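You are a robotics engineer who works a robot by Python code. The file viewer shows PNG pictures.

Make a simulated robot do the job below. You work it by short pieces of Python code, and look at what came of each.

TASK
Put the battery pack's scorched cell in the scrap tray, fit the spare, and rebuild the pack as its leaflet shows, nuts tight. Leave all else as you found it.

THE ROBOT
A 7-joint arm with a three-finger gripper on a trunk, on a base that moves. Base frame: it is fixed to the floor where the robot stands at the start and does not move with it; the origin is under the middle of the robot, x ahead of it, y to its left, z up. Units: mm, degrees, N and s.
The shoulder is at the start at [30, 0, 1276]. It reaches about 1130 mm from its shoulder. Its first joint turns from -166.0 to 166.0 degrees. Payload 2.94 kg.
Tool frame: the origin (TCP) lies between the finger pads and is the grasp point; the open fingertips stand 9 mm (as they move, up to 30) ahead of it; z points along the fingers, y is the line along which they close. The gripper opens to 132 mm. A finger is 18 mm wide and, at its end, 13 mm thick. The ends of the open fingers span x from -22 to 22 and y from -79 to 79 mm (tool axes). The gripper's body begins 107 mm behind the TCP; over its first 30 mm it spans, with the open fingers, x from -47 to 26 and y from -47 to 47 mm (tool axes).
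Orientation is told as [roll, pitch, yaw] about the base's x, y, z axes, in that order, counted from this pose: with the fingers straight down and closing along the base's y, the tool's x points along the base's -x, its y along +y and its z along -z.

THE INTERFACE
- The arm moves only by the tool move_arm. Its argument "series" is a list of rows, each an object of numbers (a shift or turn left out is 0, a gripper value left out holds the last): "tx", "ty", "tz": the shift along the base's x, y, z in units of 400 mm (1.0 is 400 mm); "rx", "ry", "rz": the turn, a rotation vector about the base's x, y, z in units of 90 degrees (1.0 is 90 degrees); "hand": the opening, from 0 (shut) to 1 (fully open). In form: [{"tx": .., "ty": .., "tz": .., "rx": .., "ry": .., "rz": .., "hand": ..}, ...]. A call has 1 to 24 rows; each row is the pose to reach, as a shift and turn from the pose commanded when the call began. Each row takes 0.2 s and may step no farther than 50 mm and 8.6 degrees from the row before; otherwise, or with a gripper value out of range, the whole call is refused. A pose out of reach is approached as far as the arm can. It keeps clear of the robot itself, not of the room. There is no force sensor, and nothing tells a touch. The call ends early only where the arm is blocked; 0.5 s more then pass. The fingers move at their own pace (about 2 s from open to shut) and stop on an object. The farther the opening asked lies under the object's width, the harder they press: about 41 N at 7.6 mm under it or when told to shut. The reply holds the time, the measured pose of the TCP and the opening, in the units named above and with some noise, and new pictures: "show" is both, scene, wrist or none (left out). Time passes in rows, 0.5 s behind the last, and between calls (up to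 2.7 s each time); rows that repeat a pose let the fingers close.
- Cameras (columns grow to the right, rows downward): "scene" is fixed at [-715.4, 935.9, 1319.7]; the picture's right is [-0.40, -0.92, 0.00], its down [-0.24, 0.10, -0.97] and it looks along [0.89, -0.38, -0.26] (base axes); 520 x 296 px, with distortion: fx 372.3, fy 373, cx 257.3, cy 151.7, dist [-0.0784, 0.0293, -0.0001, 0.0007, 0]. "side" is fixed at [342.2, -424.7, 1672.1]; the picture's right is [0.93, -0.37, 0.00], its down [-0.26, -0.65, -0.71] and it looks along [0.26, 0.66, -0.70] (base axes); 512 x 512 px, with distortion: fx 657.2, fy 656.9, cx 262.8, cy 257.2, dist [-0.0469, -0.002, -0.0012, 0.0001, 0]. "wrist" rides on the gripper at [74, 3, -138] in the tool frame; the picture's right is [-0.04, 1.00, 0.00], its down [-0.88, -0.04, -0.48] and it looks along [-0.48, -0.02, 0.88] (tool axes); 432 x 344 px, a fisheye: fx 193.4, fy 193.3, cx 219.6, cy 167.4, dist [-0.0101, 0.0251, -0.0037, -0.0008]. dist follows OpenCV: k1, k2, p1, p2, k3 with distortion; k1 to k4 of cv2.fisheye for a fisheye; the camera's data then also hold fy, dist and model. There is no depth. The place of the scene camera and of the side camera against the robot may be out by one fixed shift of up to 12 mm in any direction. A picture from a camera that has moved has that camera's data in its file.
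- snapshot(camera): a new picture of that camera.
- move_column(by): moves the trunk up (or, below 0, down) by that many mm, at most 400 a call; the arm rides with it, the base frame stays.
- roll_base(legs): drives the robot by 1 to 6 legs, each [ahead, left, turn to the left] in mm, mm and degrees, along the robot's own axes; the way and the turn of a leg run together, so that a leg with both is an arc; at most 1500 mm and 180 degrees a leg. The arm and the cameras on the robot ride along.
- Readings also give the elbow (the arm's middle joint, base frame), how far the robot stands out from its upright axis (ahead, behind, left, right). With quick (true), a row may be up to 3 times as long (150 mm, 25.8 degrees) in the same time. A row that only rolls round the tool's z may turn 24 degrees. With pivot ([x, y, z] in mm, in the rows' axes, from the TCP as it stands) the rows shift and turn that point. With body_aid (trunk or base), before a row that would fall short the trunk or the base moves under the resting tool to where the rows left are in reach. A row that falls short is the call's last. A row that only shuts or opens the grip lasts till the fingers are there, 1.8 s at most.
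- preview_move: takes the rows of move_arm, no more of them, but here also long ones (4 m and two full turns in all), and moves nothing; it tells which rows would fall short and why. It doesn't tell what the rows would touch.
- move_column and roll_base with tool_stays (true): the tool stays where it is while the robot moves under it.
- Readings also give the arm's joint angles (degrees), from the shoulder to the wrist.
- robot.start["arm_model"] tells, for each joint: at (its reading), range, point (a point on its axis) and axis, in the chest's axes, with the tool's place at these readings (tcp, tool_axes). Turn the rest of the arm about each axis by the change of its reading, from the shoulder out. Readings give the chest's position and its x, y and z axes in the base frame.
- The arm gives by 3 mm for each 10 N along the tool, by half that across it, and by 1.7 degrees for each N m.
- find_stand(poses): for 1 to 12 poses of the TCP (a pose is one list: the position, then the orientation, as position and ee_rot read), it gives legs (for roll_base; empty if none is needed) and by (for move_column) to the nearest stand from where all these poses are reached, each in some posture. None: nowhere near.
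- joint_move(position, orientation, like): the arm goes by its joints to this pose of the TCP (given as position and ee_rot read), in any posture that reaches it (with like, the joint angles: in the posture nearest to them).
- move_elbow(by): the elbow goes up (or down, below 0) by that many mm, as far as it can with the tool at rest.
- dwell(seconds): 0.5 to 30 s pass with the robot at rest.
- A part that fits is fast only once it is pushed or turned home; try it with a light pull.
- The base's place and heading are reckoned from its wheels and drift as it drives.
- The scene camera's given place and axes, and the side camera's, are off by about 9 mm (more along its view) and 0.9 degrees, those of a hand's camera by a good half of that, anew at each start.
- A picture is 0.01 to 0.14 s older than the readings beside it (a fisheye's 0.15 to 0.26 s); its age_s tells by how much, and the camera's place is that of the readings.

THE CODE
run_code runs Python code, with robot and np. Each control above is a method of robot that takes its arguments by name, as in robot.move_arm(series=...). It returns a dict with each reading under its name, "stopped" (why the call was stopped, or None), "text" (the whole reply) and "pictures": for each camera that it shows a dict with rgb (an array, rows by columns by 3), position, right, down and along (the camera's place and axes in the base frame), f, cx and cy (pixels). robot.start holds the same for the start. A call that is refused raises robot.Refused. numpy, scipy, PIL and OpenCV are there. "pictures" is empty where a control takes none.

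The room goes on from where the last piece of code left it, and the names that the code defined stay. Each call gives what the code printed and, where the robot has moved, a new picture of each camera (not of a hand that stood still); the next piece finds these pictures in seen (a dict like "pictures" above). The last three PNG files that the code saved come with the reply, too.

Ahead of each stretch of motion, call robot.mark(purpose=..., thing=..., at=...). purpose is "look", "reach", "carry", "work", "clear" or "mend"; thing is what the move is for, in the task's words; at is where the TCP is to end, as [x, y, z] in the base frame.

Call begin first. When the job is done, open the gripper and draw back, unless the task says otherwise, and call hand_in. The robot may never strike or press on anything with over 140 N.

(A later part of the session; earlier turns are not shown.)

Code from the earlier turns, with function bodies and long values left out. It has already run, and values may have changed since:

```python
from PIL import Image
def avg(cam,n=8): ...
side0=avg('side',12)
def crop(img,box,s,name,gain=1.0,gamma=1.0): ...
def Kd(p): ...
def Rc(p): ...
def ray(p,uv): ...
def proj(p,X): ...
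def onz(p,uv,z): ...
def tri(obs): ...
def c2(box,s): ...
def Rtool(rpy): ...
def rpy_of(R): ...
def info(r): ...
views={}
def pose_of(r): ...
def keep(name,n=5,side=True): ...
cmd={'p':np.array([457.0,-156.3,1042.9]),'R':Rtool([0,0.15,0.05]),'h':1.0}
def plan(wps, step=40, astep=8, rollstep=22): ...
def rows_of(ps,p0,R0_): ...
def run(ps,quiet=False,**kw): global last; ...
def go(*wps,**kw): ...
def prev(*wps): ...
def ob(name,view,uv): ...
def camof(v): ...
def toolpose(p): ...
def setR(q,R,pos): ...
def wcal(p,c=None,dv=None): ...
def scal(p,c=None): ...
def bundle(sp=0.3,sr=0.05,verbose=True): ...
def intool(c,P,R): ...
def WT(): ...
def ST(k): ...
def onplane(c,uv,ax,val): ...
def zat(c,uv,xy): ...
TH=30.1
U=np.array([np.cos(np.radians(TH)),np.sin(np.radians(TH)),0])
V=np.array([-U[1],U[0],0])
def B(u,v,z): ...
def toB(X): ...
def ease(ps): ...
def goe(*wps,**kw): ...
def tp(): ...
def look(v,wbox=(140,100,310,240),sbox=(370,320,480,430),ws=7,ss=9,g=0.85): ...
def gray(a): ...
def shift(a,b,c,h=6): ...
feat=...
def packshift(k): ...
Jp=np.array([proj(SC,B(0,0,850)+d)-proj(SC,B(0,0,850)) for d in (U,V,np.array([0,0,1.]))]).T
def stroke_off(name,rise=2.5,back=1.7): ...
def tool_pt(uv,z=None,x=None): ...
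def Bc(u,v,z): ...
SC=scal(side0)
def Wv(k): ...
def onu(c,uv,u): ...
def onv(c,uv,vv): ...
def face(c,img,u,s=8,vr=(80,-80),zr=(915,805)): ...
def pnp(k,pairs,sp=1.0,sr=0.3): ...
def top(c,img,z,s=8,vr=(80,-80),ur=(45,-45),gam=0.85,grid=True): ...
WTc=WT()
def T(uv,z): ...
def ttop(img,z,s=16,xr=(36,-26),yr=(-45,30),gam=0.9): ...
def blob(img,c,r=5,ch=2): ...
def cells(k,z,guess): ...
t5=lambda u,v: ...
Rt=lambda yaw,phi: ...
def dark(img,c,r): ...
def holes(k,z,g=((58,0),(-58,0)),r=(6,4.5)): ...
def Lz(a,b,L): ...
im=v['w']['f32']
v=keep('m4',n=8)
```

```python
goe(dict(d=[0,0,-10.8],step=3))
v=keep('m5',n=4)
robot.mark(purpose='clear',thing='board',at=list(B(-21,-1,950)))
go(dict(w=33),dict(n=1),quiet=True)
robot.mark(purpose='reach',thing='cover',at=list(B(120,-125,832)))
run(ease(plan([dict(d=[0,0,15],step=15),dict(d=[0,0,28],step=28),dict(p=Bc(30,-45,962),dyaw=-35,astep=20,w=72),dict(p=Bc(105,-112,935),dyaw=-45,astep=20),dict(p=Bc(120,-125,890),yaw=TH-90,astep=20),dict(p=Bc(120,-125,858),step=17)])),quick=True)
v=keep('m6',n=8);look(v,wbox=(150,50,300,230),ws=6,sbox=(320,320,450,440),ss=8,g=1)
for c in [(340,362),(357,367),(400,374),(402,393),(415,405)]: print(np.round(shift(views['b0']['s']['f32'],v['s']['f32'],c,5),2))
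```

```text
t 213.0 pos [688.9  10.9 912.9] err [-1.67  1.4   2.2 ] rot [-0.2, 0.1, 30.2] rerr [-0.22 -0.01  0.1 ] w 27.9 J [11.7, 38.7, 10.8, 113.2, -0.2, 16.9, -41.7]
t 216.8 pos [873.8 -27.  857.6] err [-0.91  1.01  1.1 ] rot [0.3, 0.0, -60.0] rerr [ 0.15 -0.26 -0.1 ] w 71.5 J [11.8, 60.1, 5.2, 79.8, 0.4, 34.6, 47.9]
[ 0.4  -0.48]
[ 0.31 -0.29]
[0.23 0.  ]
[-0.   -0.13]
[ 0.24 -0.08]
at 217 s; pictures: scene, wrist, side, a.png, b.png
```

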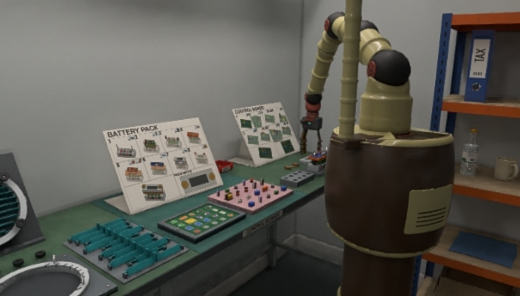

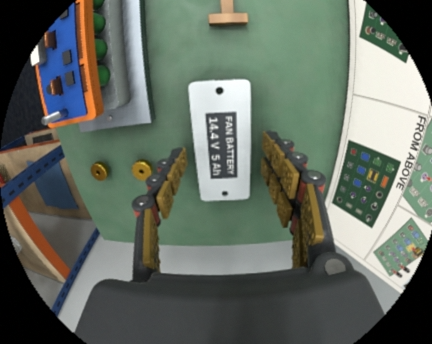

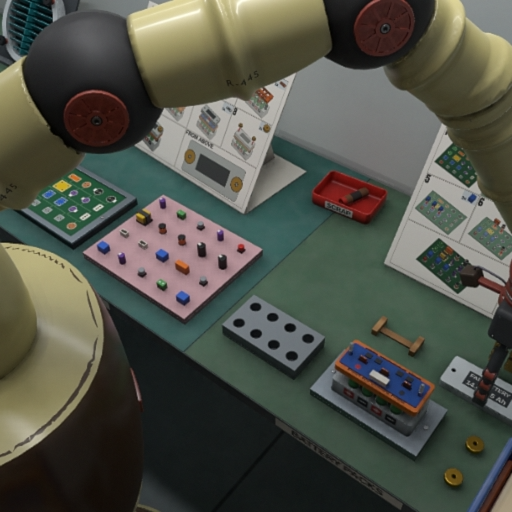

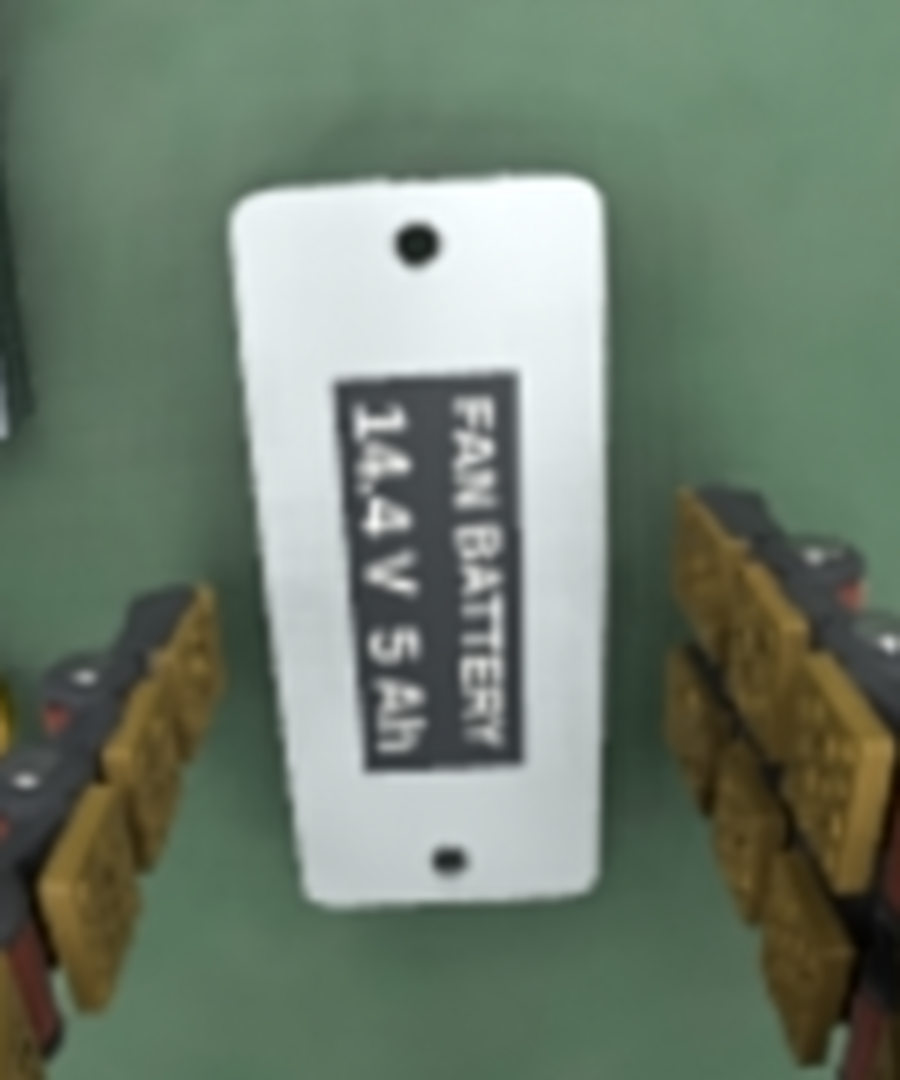

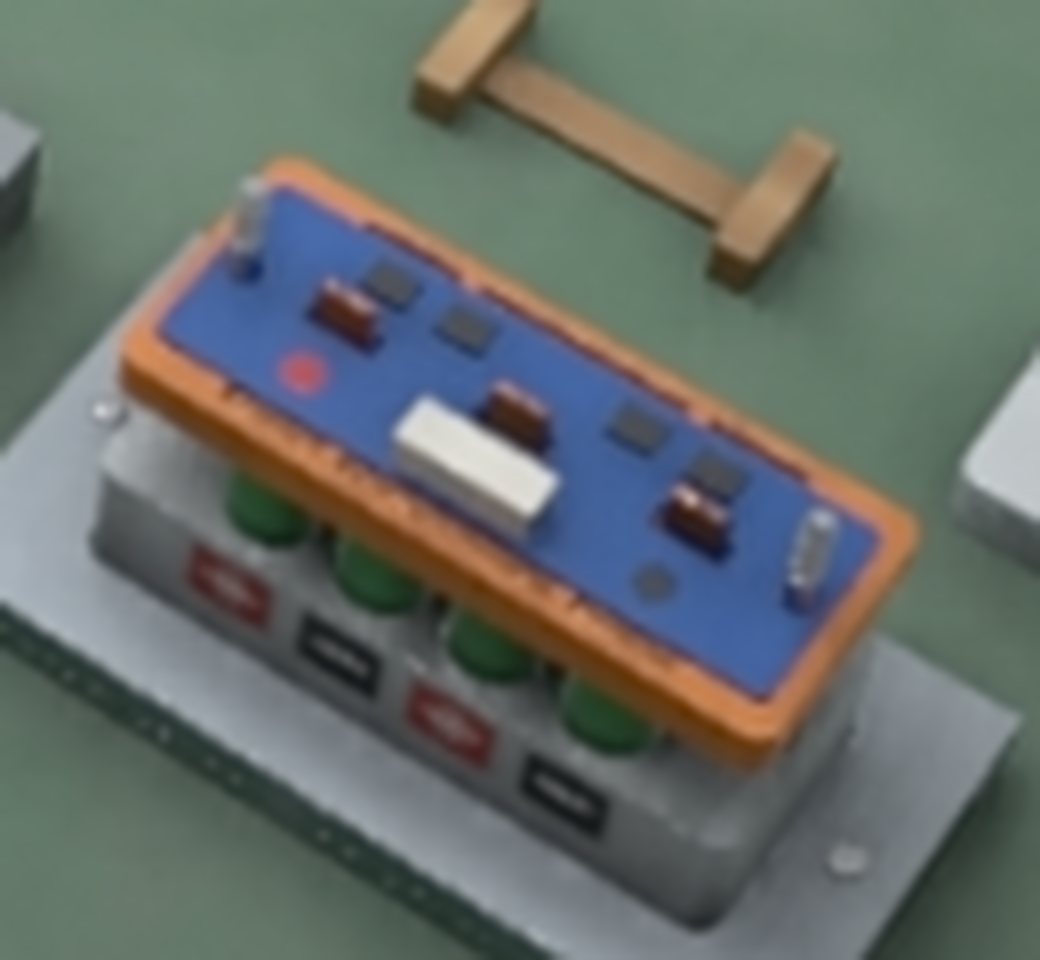

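```python
def holeL(k,z,g):
    im=views[k]['w']['f32'];o=[dark(im,proj(WTc,[a,b,z]),rr) for (a,b),rr in zip(g,(6,4.5))]
    z_,m,a=Lz(o[0],o[1],115.6);print(k,'z',round(z_,2),'mid',m,'ang',round(a,2));return z_,m
z4,m4=holeL('c4',16,((58,0),(-58,0)));z0,m0=holeL('m6',42,((58,-2),(-58,-2)))
goe(dict(d=cmd['R']@np.array([m0[0]-m4[0],m0[1]-m4[1],0])+[0,0,-9]),dict(d=[0,0,-(z0-z4-9)],step=9))
go(dict(w=48),dict(n=1))
v=keep('m7',n=8);holeL('m7',16,((58,0),(-58,0)))
robot.mark(purpose='carry',thing='cover',at=list(B(0,0,911.5)))
Pg=cmd['p'].copy()
goe(dict(p=Pg+[0,0,20],step=10),dict(p=Bc(112,-120,920),step=35),dict(p=Bc(80,-85,950),step=32),dict(p=Bc(12,-14,953),step=36),dict(p=Bc(0.2,-0.8,949),step=12),dict(p=Bc(0.2,-0.8,941)))
v=keep('m8',n=8);look(v,wbox=(150,50,300,230),ws=6,sbox=(320,310,450,440),ss=8,g=1)
crop(views['c3']['w']['f32'],(150,50,300,230),6,'c.png',1.05,1)
```

```text
c4 z 15.69 mid [ 1.4  -0.16] ang -90.05
m6 z 43.61 mid [ 0.21 -1.4 ] ang -89.69
t 218.1 pos [871.8 -28.9 830.3] err [-2.43  0.76  1.72] rot [0.2, 0.2, -59.9] rerr [ 0.27 -0.07 -0.  ] w 71.5 J [11.9, 62.6, 5.9, 78.1, 0.5, 33.1, 47.7]
t 219.5 pos [871.9 -28.7 830.5] err [-2.33  0.96  1.92] rot [0.1, 0.2, -59.9] rerr [ 0.22  0.01 -0.  ] w 57.7 J [11.9, 62.6, 5.8, 78.0, 0.4, 33.2, 47.8]
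m7 z 14.05 mid [ 0.92 -0.25] ang -90.19
t 222.8 pos [706.4  19.3 940.9] err [-2.38 -0.06  1.4 ] rot [0.1, 0.2, -59.9] rerr [ 0.22  0.01 -0.  ] w 57.7 J [10.4, 34.1, 14.6, 109.3, 0.7, 21.7, 49.0]
at 223 s; pictures: scene, wrist, side, a.png, b.png, c.png
```

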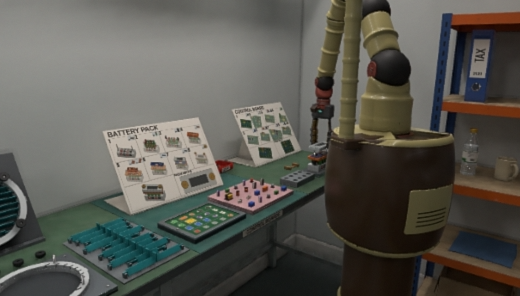

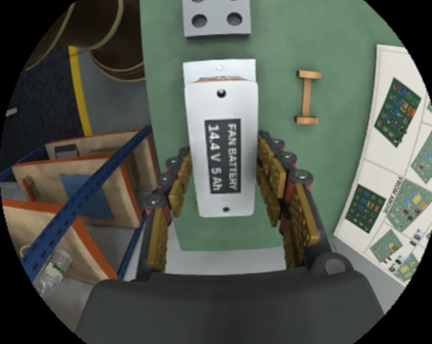

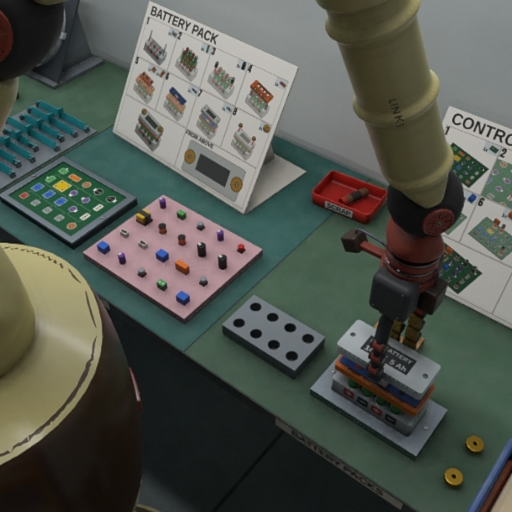

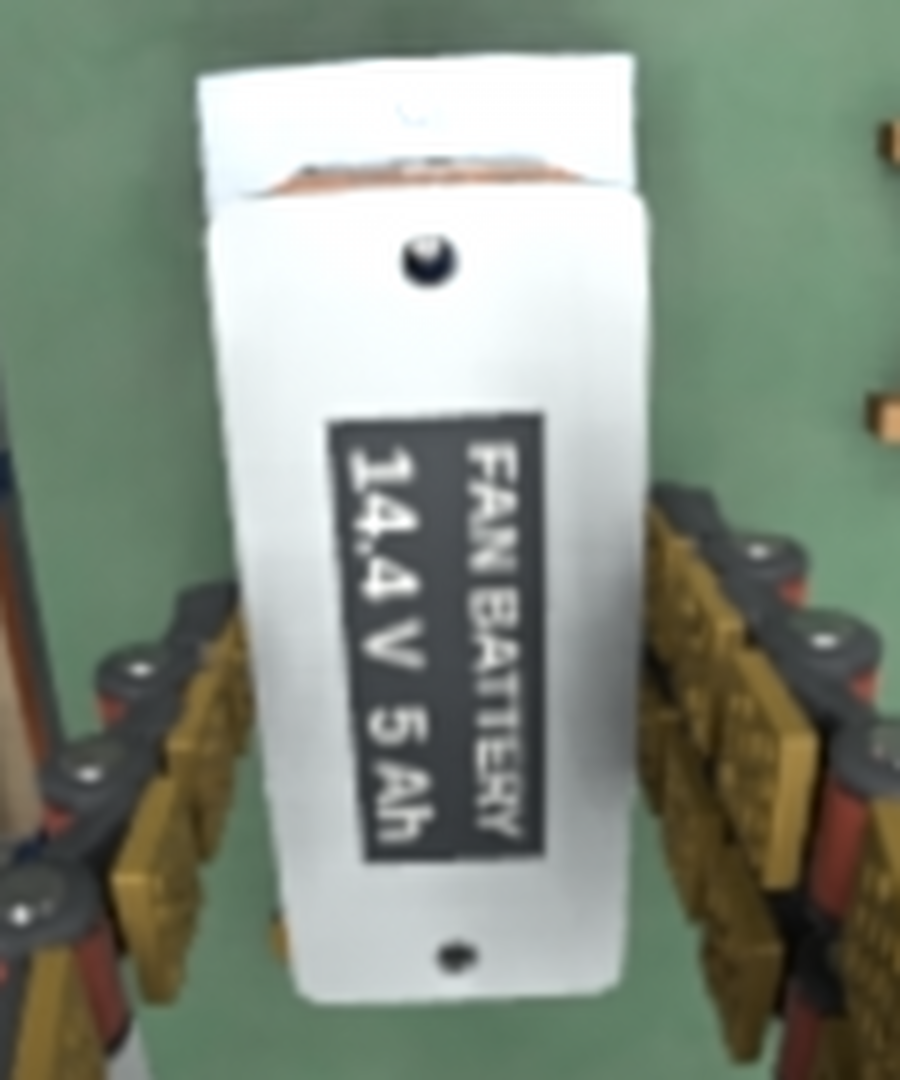

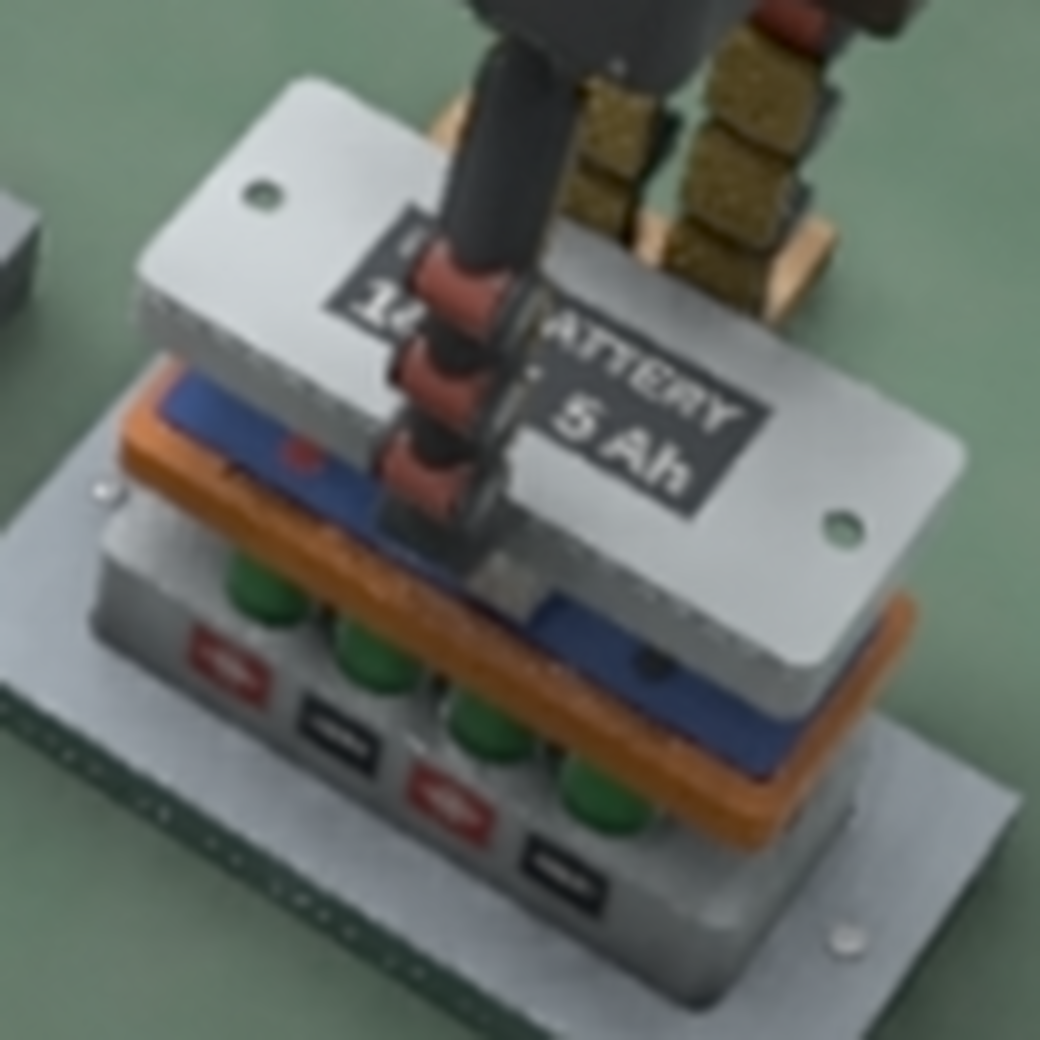

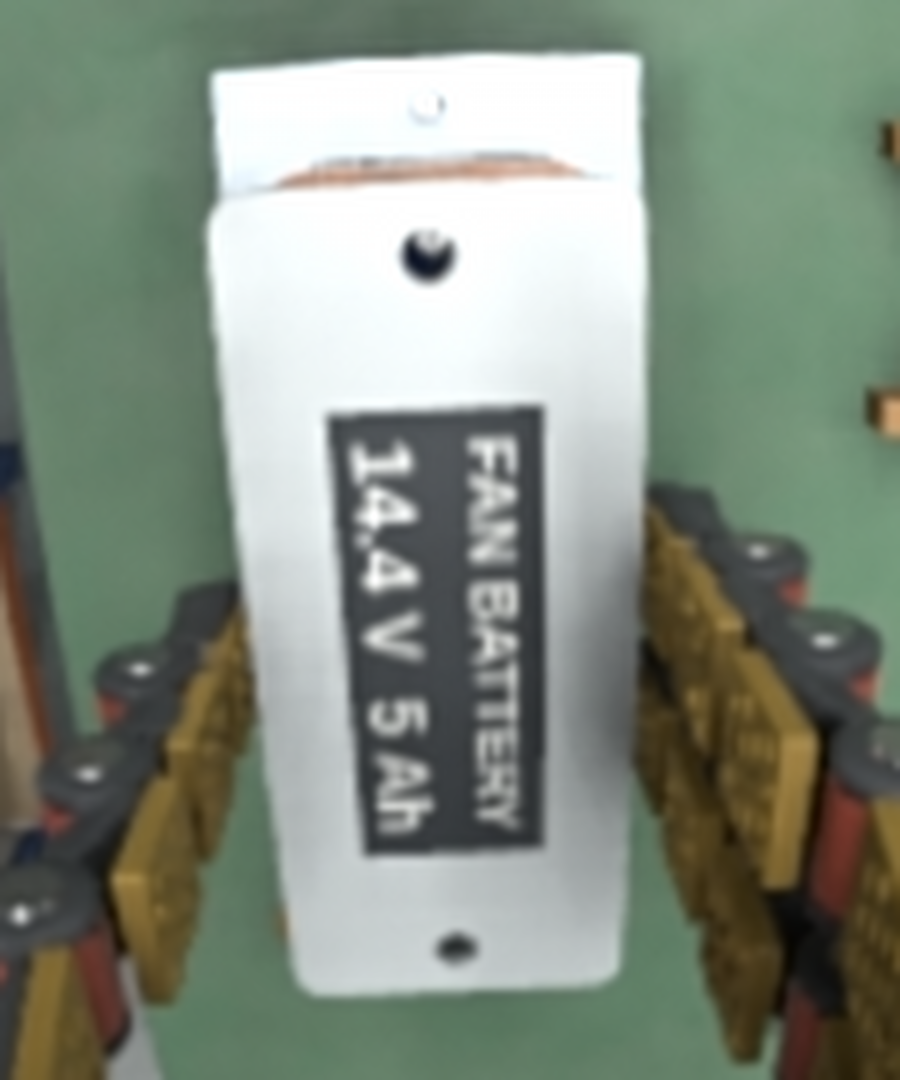

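```python
robot.mark(purpose='work',thing='cover',at=list(B(0,0,910)))
goe(dict(d=[0,0,-16.5],step=6),dict(n=1))
v=keep('m9',n=10);im=v['w']['f32']
Image.fromarray(np.hstack([ttop(im,14.5,s=20,xr=(71,45),yr=(-13,13),gam=1.5),ttop(im,14.5,s=20,xr=(-44,-70),yr=(-13,13),gam=1)])).save('a.png')
Image.fromarray(np.hstack([top(SC,v['s']['f32'],910,s=20,vr=(70,44),ur=(13,-13)),top(SC,v['s']['f32'],910,s=20,vr=(-46,-72),ur=(13,-13))])).save('b.png')
```

```text
t 224.0 pos [707.7  20.4 925. ] err [-1.08  1.04  2.  ] rot [0.1, 0.2, -59.9] rerr [ 0.22  0.01 -0.  ] w 57.7 J [10.4, 35.8, 15.3, 108.3, 0.7, 20.3, 49.0]
at 224 s; pictures: scene, wrist, side, a.png, b.png
```

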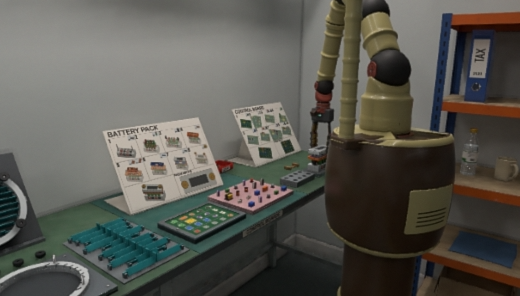

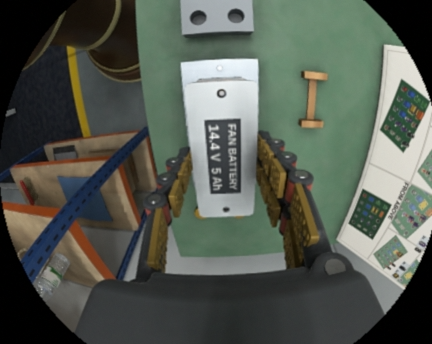

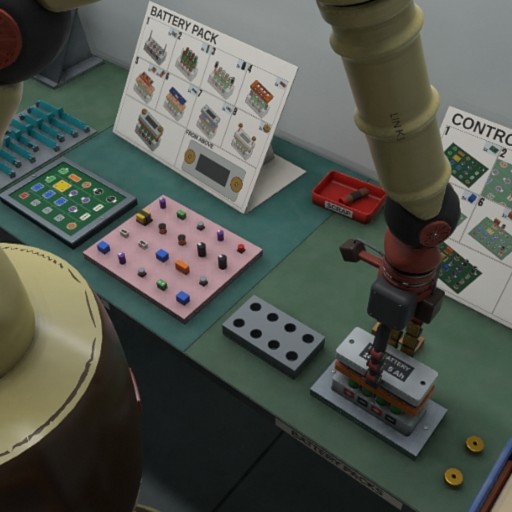

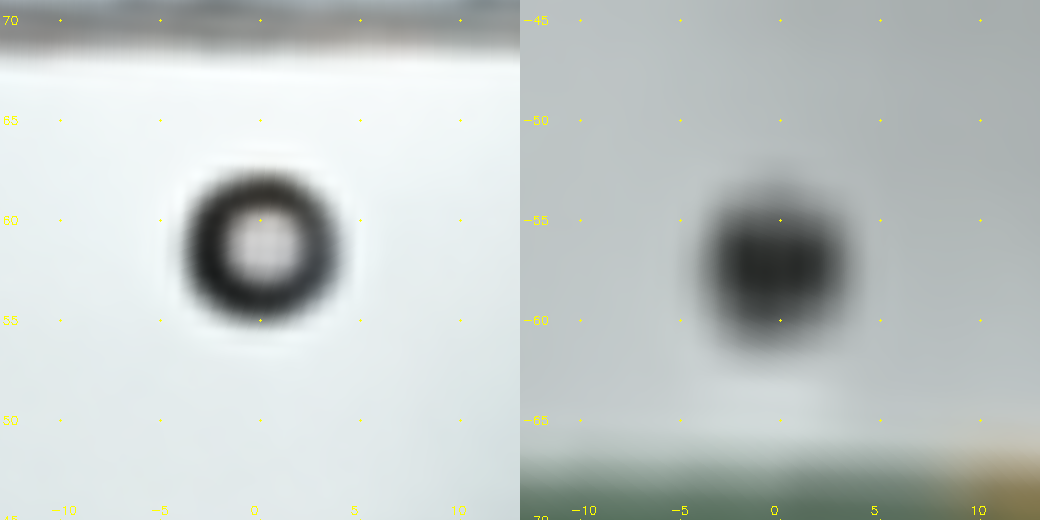

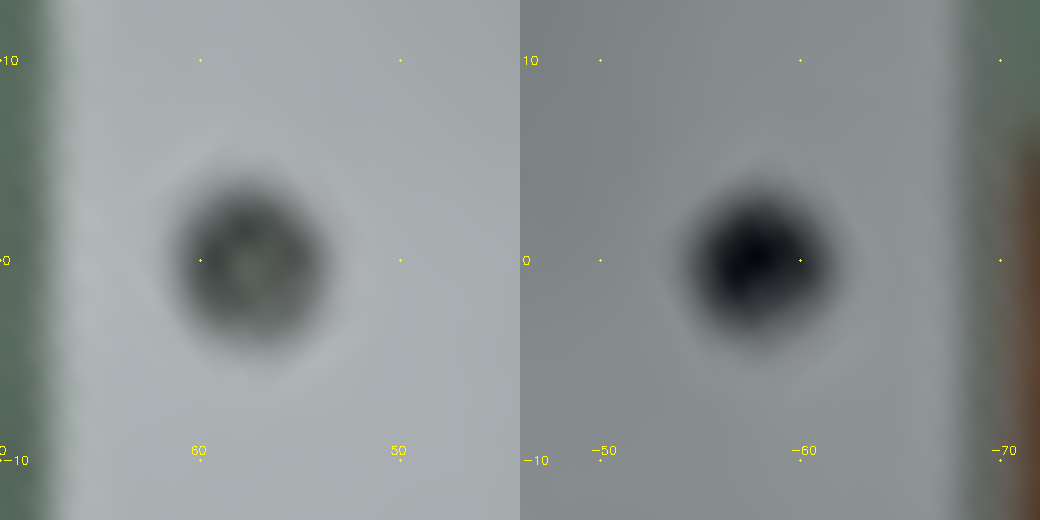

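```python
goe(dict(d=[0,0,-6],step=2),dict(d=[0,0,-10],step=3.4))
v=keep('m10',n=8);look(v,wbox=(150,50,300,230),ws=6,sbox=(320,310,450,440),ss=8,g=1)
crop(views['c2']['s']['f32'],(320,310,450,440),8,'c.png',1.15,0.75)
for c in [(340,358),(421,399),(400,383),(352,346)]: print(np.round(shift(views['c2']['s']['f32'],v['s']['f32'],c,6),2))
print({n:np.round(shift(views['c2']['s']['f32'],v['s']['f32'],feat[n]).astype(float),2).tolist() for n in['mk1','mk3','mk4']})
```

```text
t 225.7 pos [707.3  20.3 908.8] err [-1.48  0.94  1.8 ] rot [0.1, 0.2, -59.9] rerr [ 0.22  0.01 -0.  ] w 57.7 J [10.3, 37.2, 16.0, 107.5, 0.6, 19.0, 49.1]
[ 0.46 -0.56]
[ 0.34 -0.58]
[ 0.22 -0.45]
[ 0.56 -0.56]
{'mk1': [0.44, -0.2], 'mk3': [0.35, -0.17], 'mk4': [0.23, -0.3]}
at 226 s; pictures: scene, wrist, side, a.png, b.png, c.png
```

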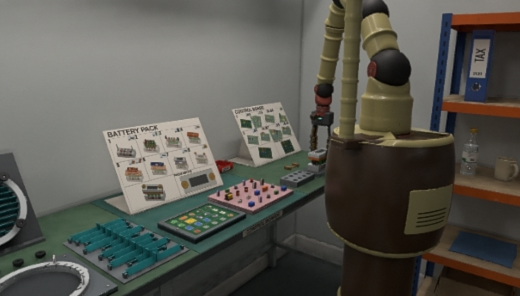

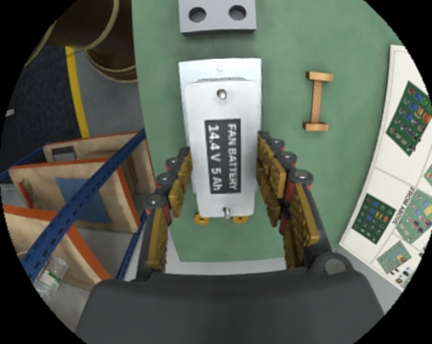

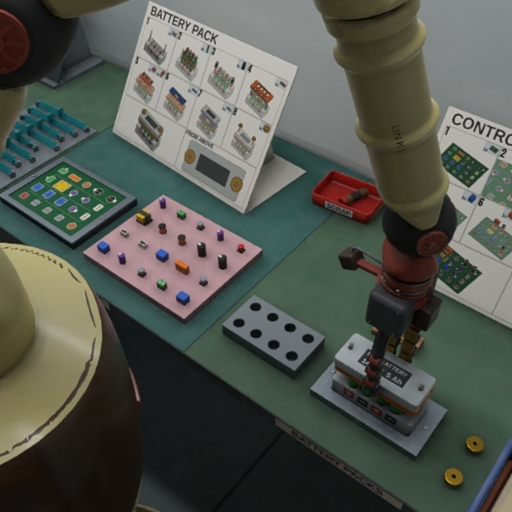

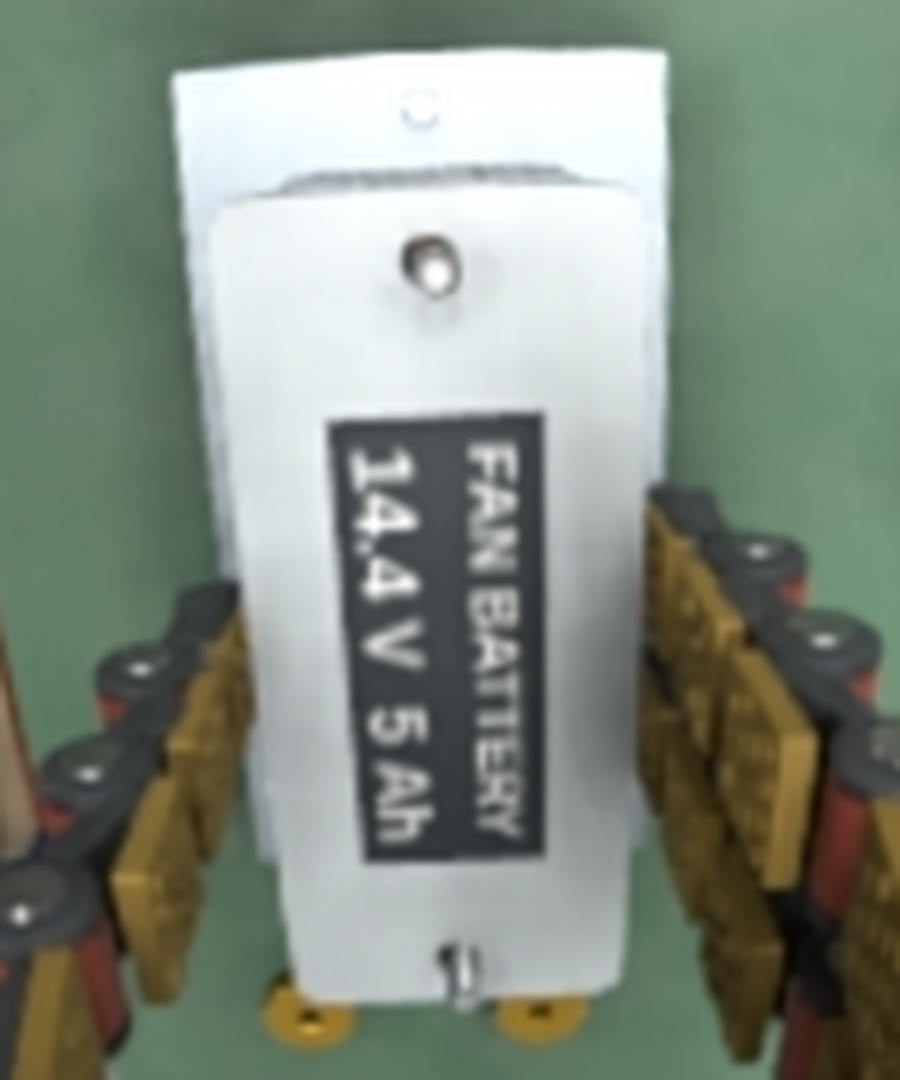

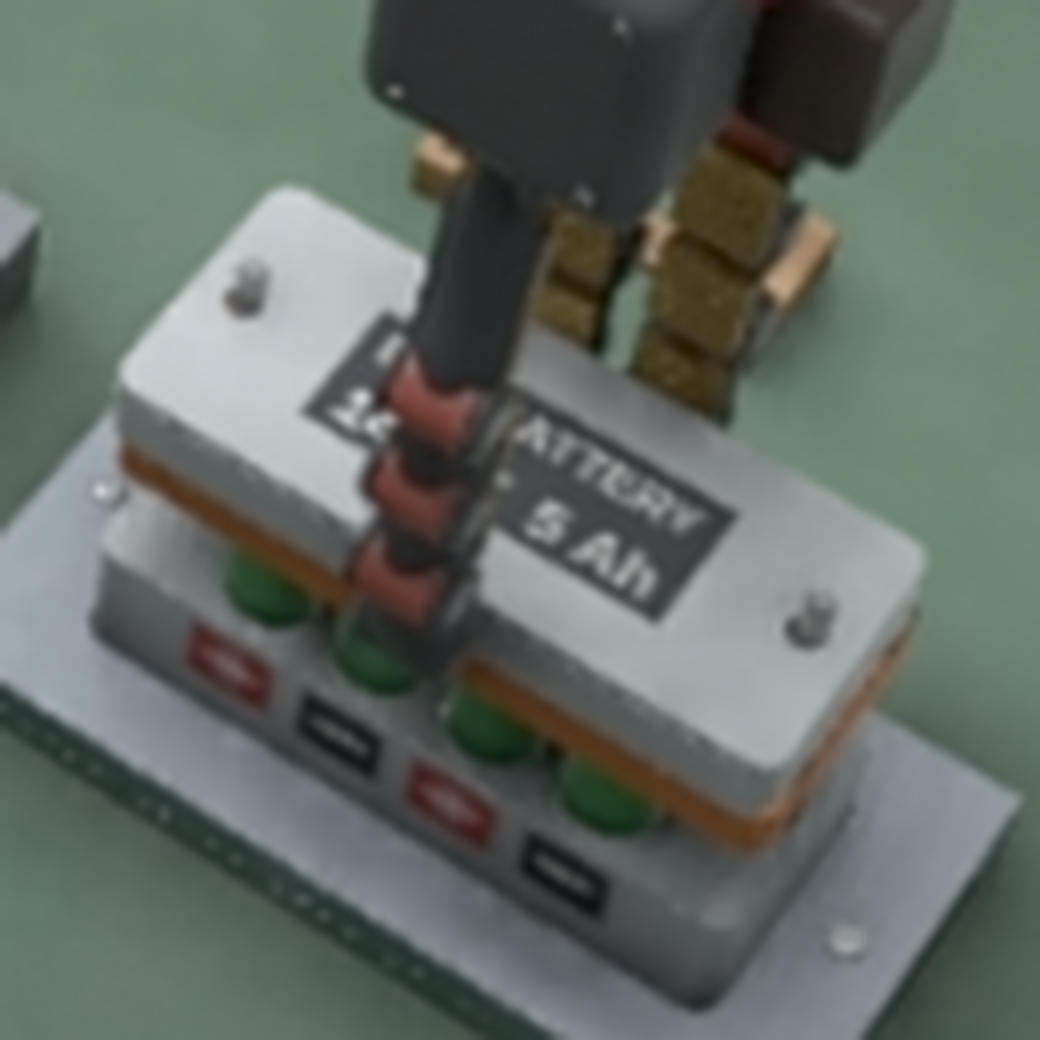

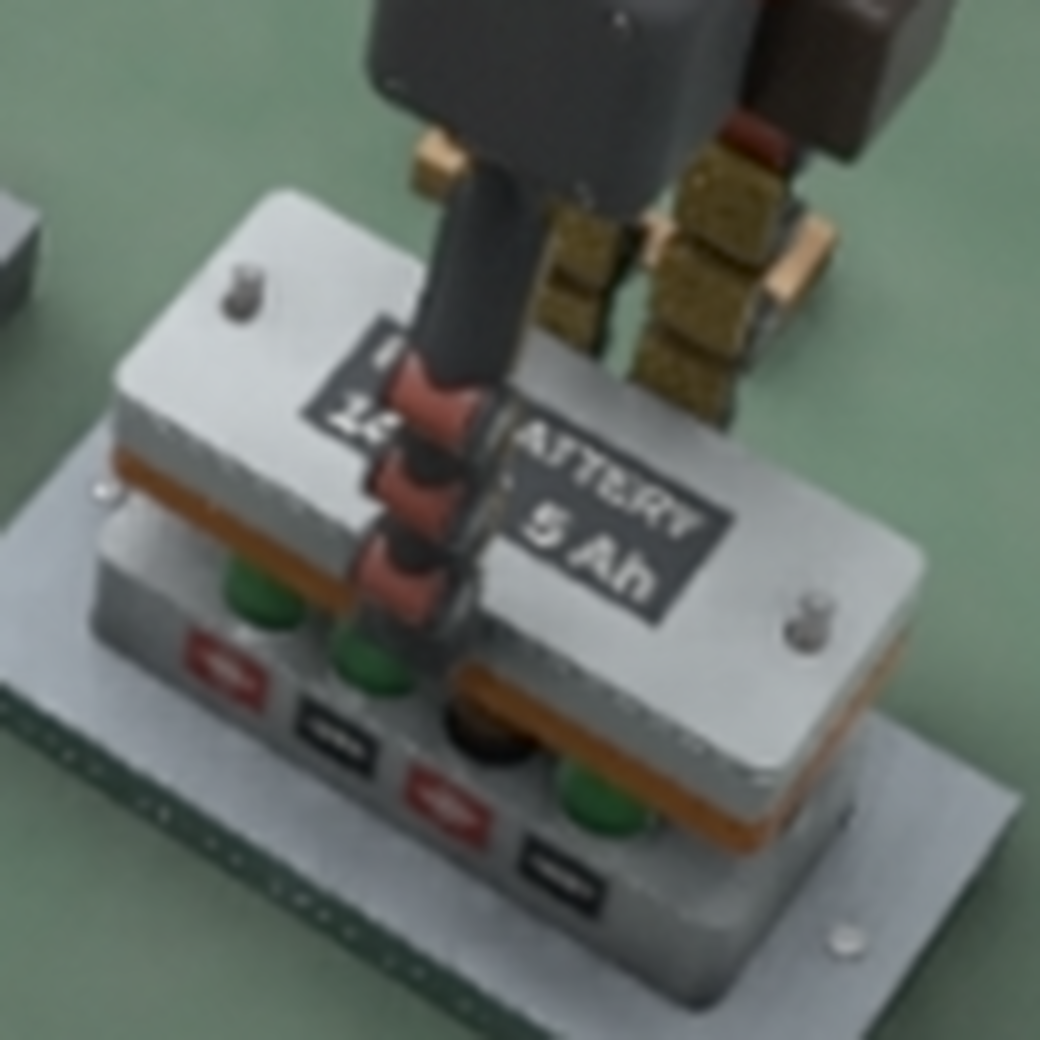

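```python
import inspect
v=keep('m11',6)
s0=side0['f32'] if isinstance(side0,dict) and 'f32' in side0 else (side0['rgb'] if isinstance(side0,dict) else side0)
crop(s0,(290,280,480,450),6,'a.png',1.15,0.75)
crop(v['s']['f32'],(290,280,480,450),6,'b.png',1.15,0.75)
crop(v['w']['f32'],(0,0,432,344),3,'c.png',1.05,0.85)
print(v['r'])
```

```text
{'stopped': None, 'time_s': 225.7, 'position': [707.3, 20.3, 908.8], 'ee_rot': [0.1, 0.2, -59.9], 'width': 57.7, 'joint angles': [10.3, 37.2, 16.0, 107.5, 0.6, 19.0, 49.1], 'elbow': [527.1, 48.2, 1559.2], "joints allow a turn about the tool's z of": [120.0, -220.0], 'trunk travel left (down, up)': [-342.0, 198.0], 'robot x, y, heading': [161.1, 113.0, 0.2], 'stands out': [599.0, 300.0, 271.0, 270.0], 'chest position': [170.2, 111.4, 1277.9], 'chest axes': [[1.0, 0.0011, -0.005], [-0.0011, 1.0, 0.0], [0.005, 0.0, 1.0]]}
at 226 s; pictures: a.png, b.png, c.png
```

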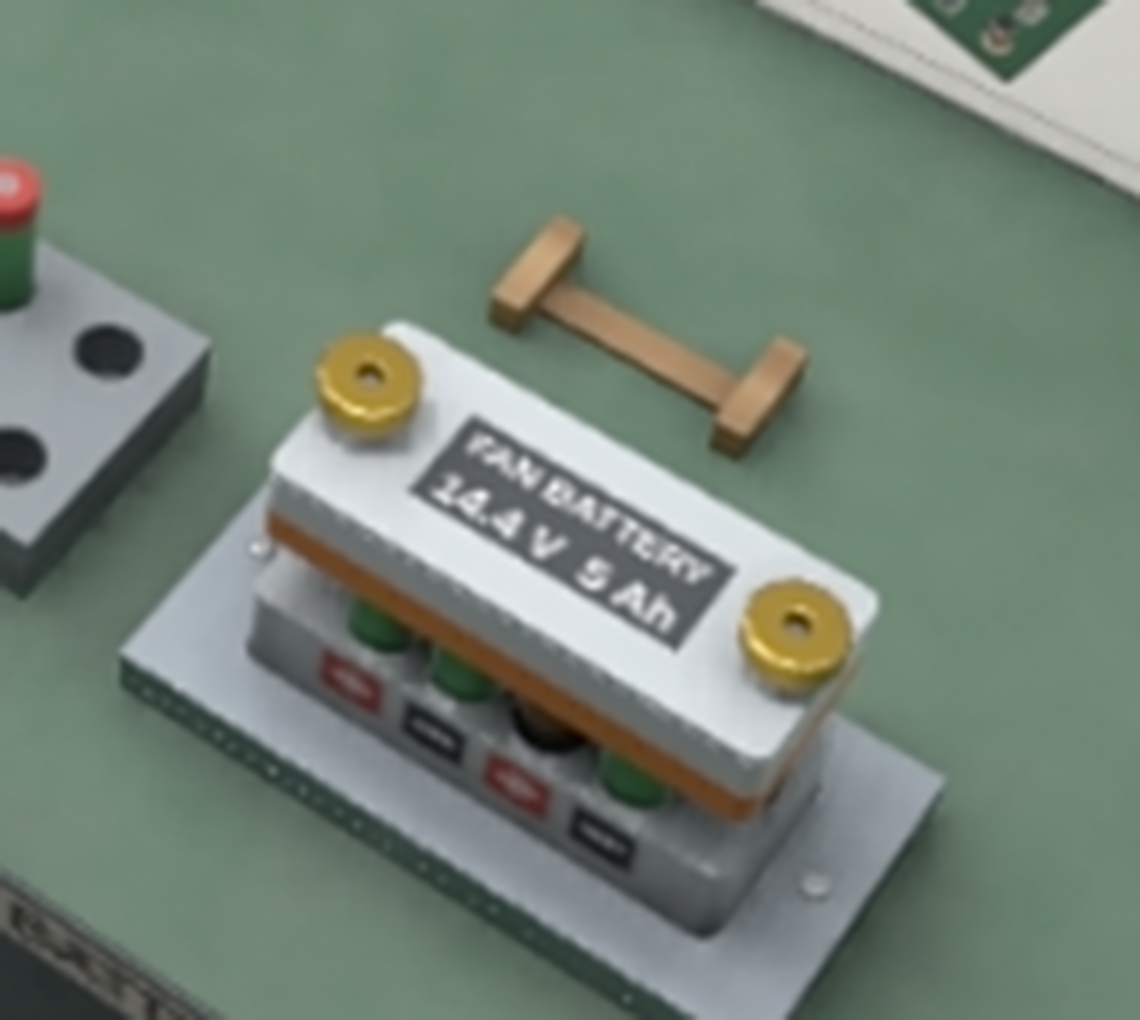

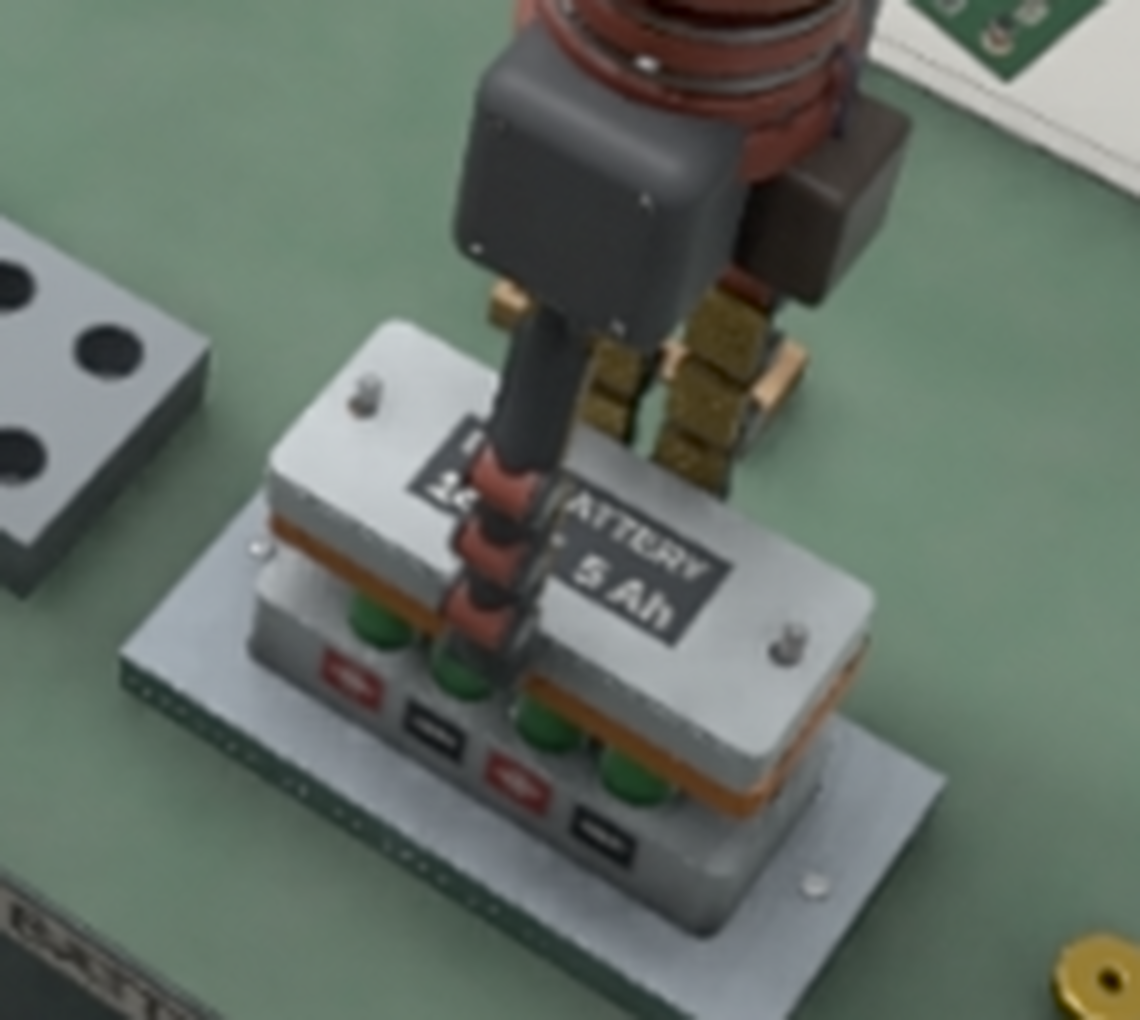

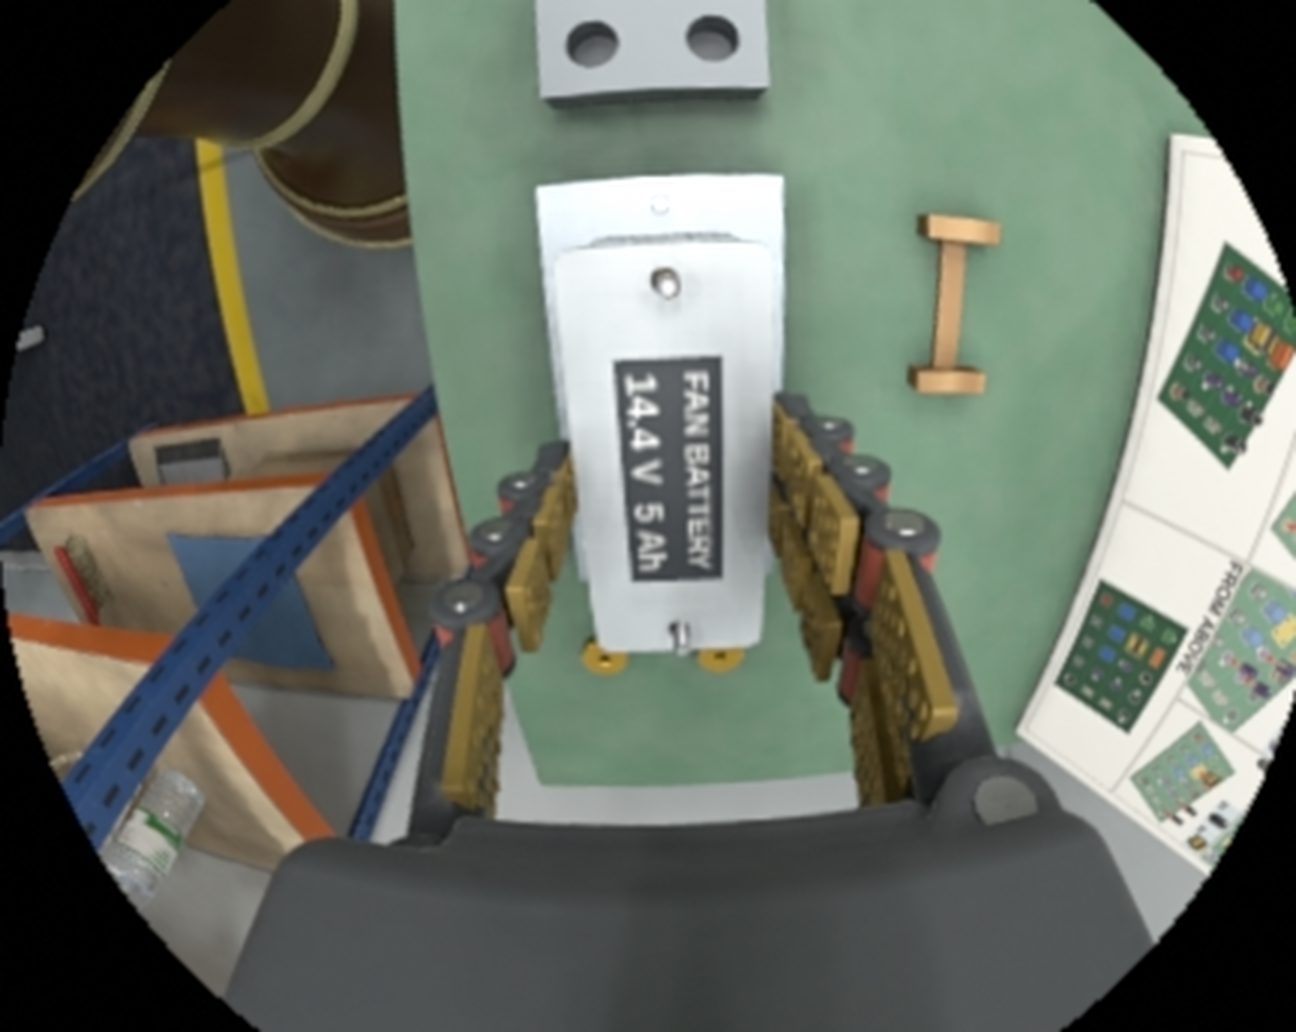

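```python
crop(s0,(0,0,512,512),2,'a.png',1.1,0.85)
crop(v['s']['f32'],(0,0,512,512),2,'b.png',1.1,0.85)
for k in views: 
    print(k, np.round(toB(views[k]['cmdP']),0), end=' | ')
```

```text
v1 [-304.  -28. 1043.] | v2 [ -64.    2. 1000.] | v3 [-13. -39. 985.] | v4 [  6. -53. 965.] | v5 [  6. -53. 965.] | v6 [  1. -58. 927.] | n1 [  1. -59. 926.] | n2 [  1. -59. 926.] | n3 [  1. -59. 931.] | n4 [  1. -59. 927.] | n5 [  1. -59. 929.] | n6 [  1. -58. 933.] | n7 [  1. -58. 929.] | n8 [  1. -58. 931.] | r5a [  1. -58. 930.] | r5b [  1. -58. 932.] | r6 [  1. -58. 937.] | p1 [ -39. -151.  836.] | l0 [  1.  57. 926.] | l1 [  1.  57. 927.] | l2 [  1.  57. 928.] | l3 [  1.  57. 928.] | l4 [  1.  57. 931.] | l5 [  1.  57. 935.] | p2 [  26. -151.  834.] | c0 [  1.  -1. 954.] | c1 [  1.  -2. 910.] | c2 [  1.  -2. 910.] | c3 [  1.  -2. 945.] | c4 [ 121. -126.  831.] | c5 [ 121. -126.  831.] | b0 [  1.  -1. 948.] | b1 [-20.  -3. 922.] | b2 [-20.  -3. 912.] | b3 [-20.  -3. 920.] | b4 [-20.  -3. 944.] | b5 [109.  37. 847.] | b6 [109.  37. 847.] | h0 [  1.  -2. 944.] | h1 [  1.  -2. 898.] | h2 [  1.  -2. 898.] | h3 [  1.  -2. 905.] | h4 [  1.  -2. 940.] | h5 [131. 199. 830.] | h6 [131. 199. 829.] | s0 [-17.  -8. 910.] | s1 [-17.  -8. 900.] | s2 [-15.  -8. 896.] | s3 [-15.  -8. 902.] | s4 [-15.  -8. 914.] | s5 [-15.  -8. 936.] | t0 [350. 309. 880.] | t1 [339. 313. 877.] | u0 [ 23. 185. 903.] | u1 [ 24. 186. 888.] | u2 [ 24. 186. 888.] | u3 [-15.  -8. 966.] | u4 [-12.  -8. 934.] | u5 [-14.  -8. 932.] | u6 [-14.  -8. 932.] | u7 [-14.  -8. 924.] | u8 [-14.  -8. 908.] | u9 [-14.  -8. 894.] | u10 [-17.  -8. 894.] | u11 [-17.  -8. 920.] | k0 [131. 199. 853.] | k1 [129. 200. 831.] | k2 [  2.  -2. 940.] | k3 [  2.  -2. 910.] | k4 [  2.  -3. 897.] | m0 [109.  37. 859.] | m1 [-19.  -3. 944.] | m2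 [-19.  -3. 938.] | m3 [-19.  -2. 938.] | m4 [-19.  -2. 922.] | m5 [-19.  -2. 911.] | m6 [ 121. -126.  856.] | m7 [ 120. -128.  829.] | m8 [  2.  -2. 940.] | m9 [  2.  -2. 923.] | m10 [  2.  -2. 907.] | m11 [  2.  -2. 907.] |
at 226 s; pictures: a.png, b.png
```

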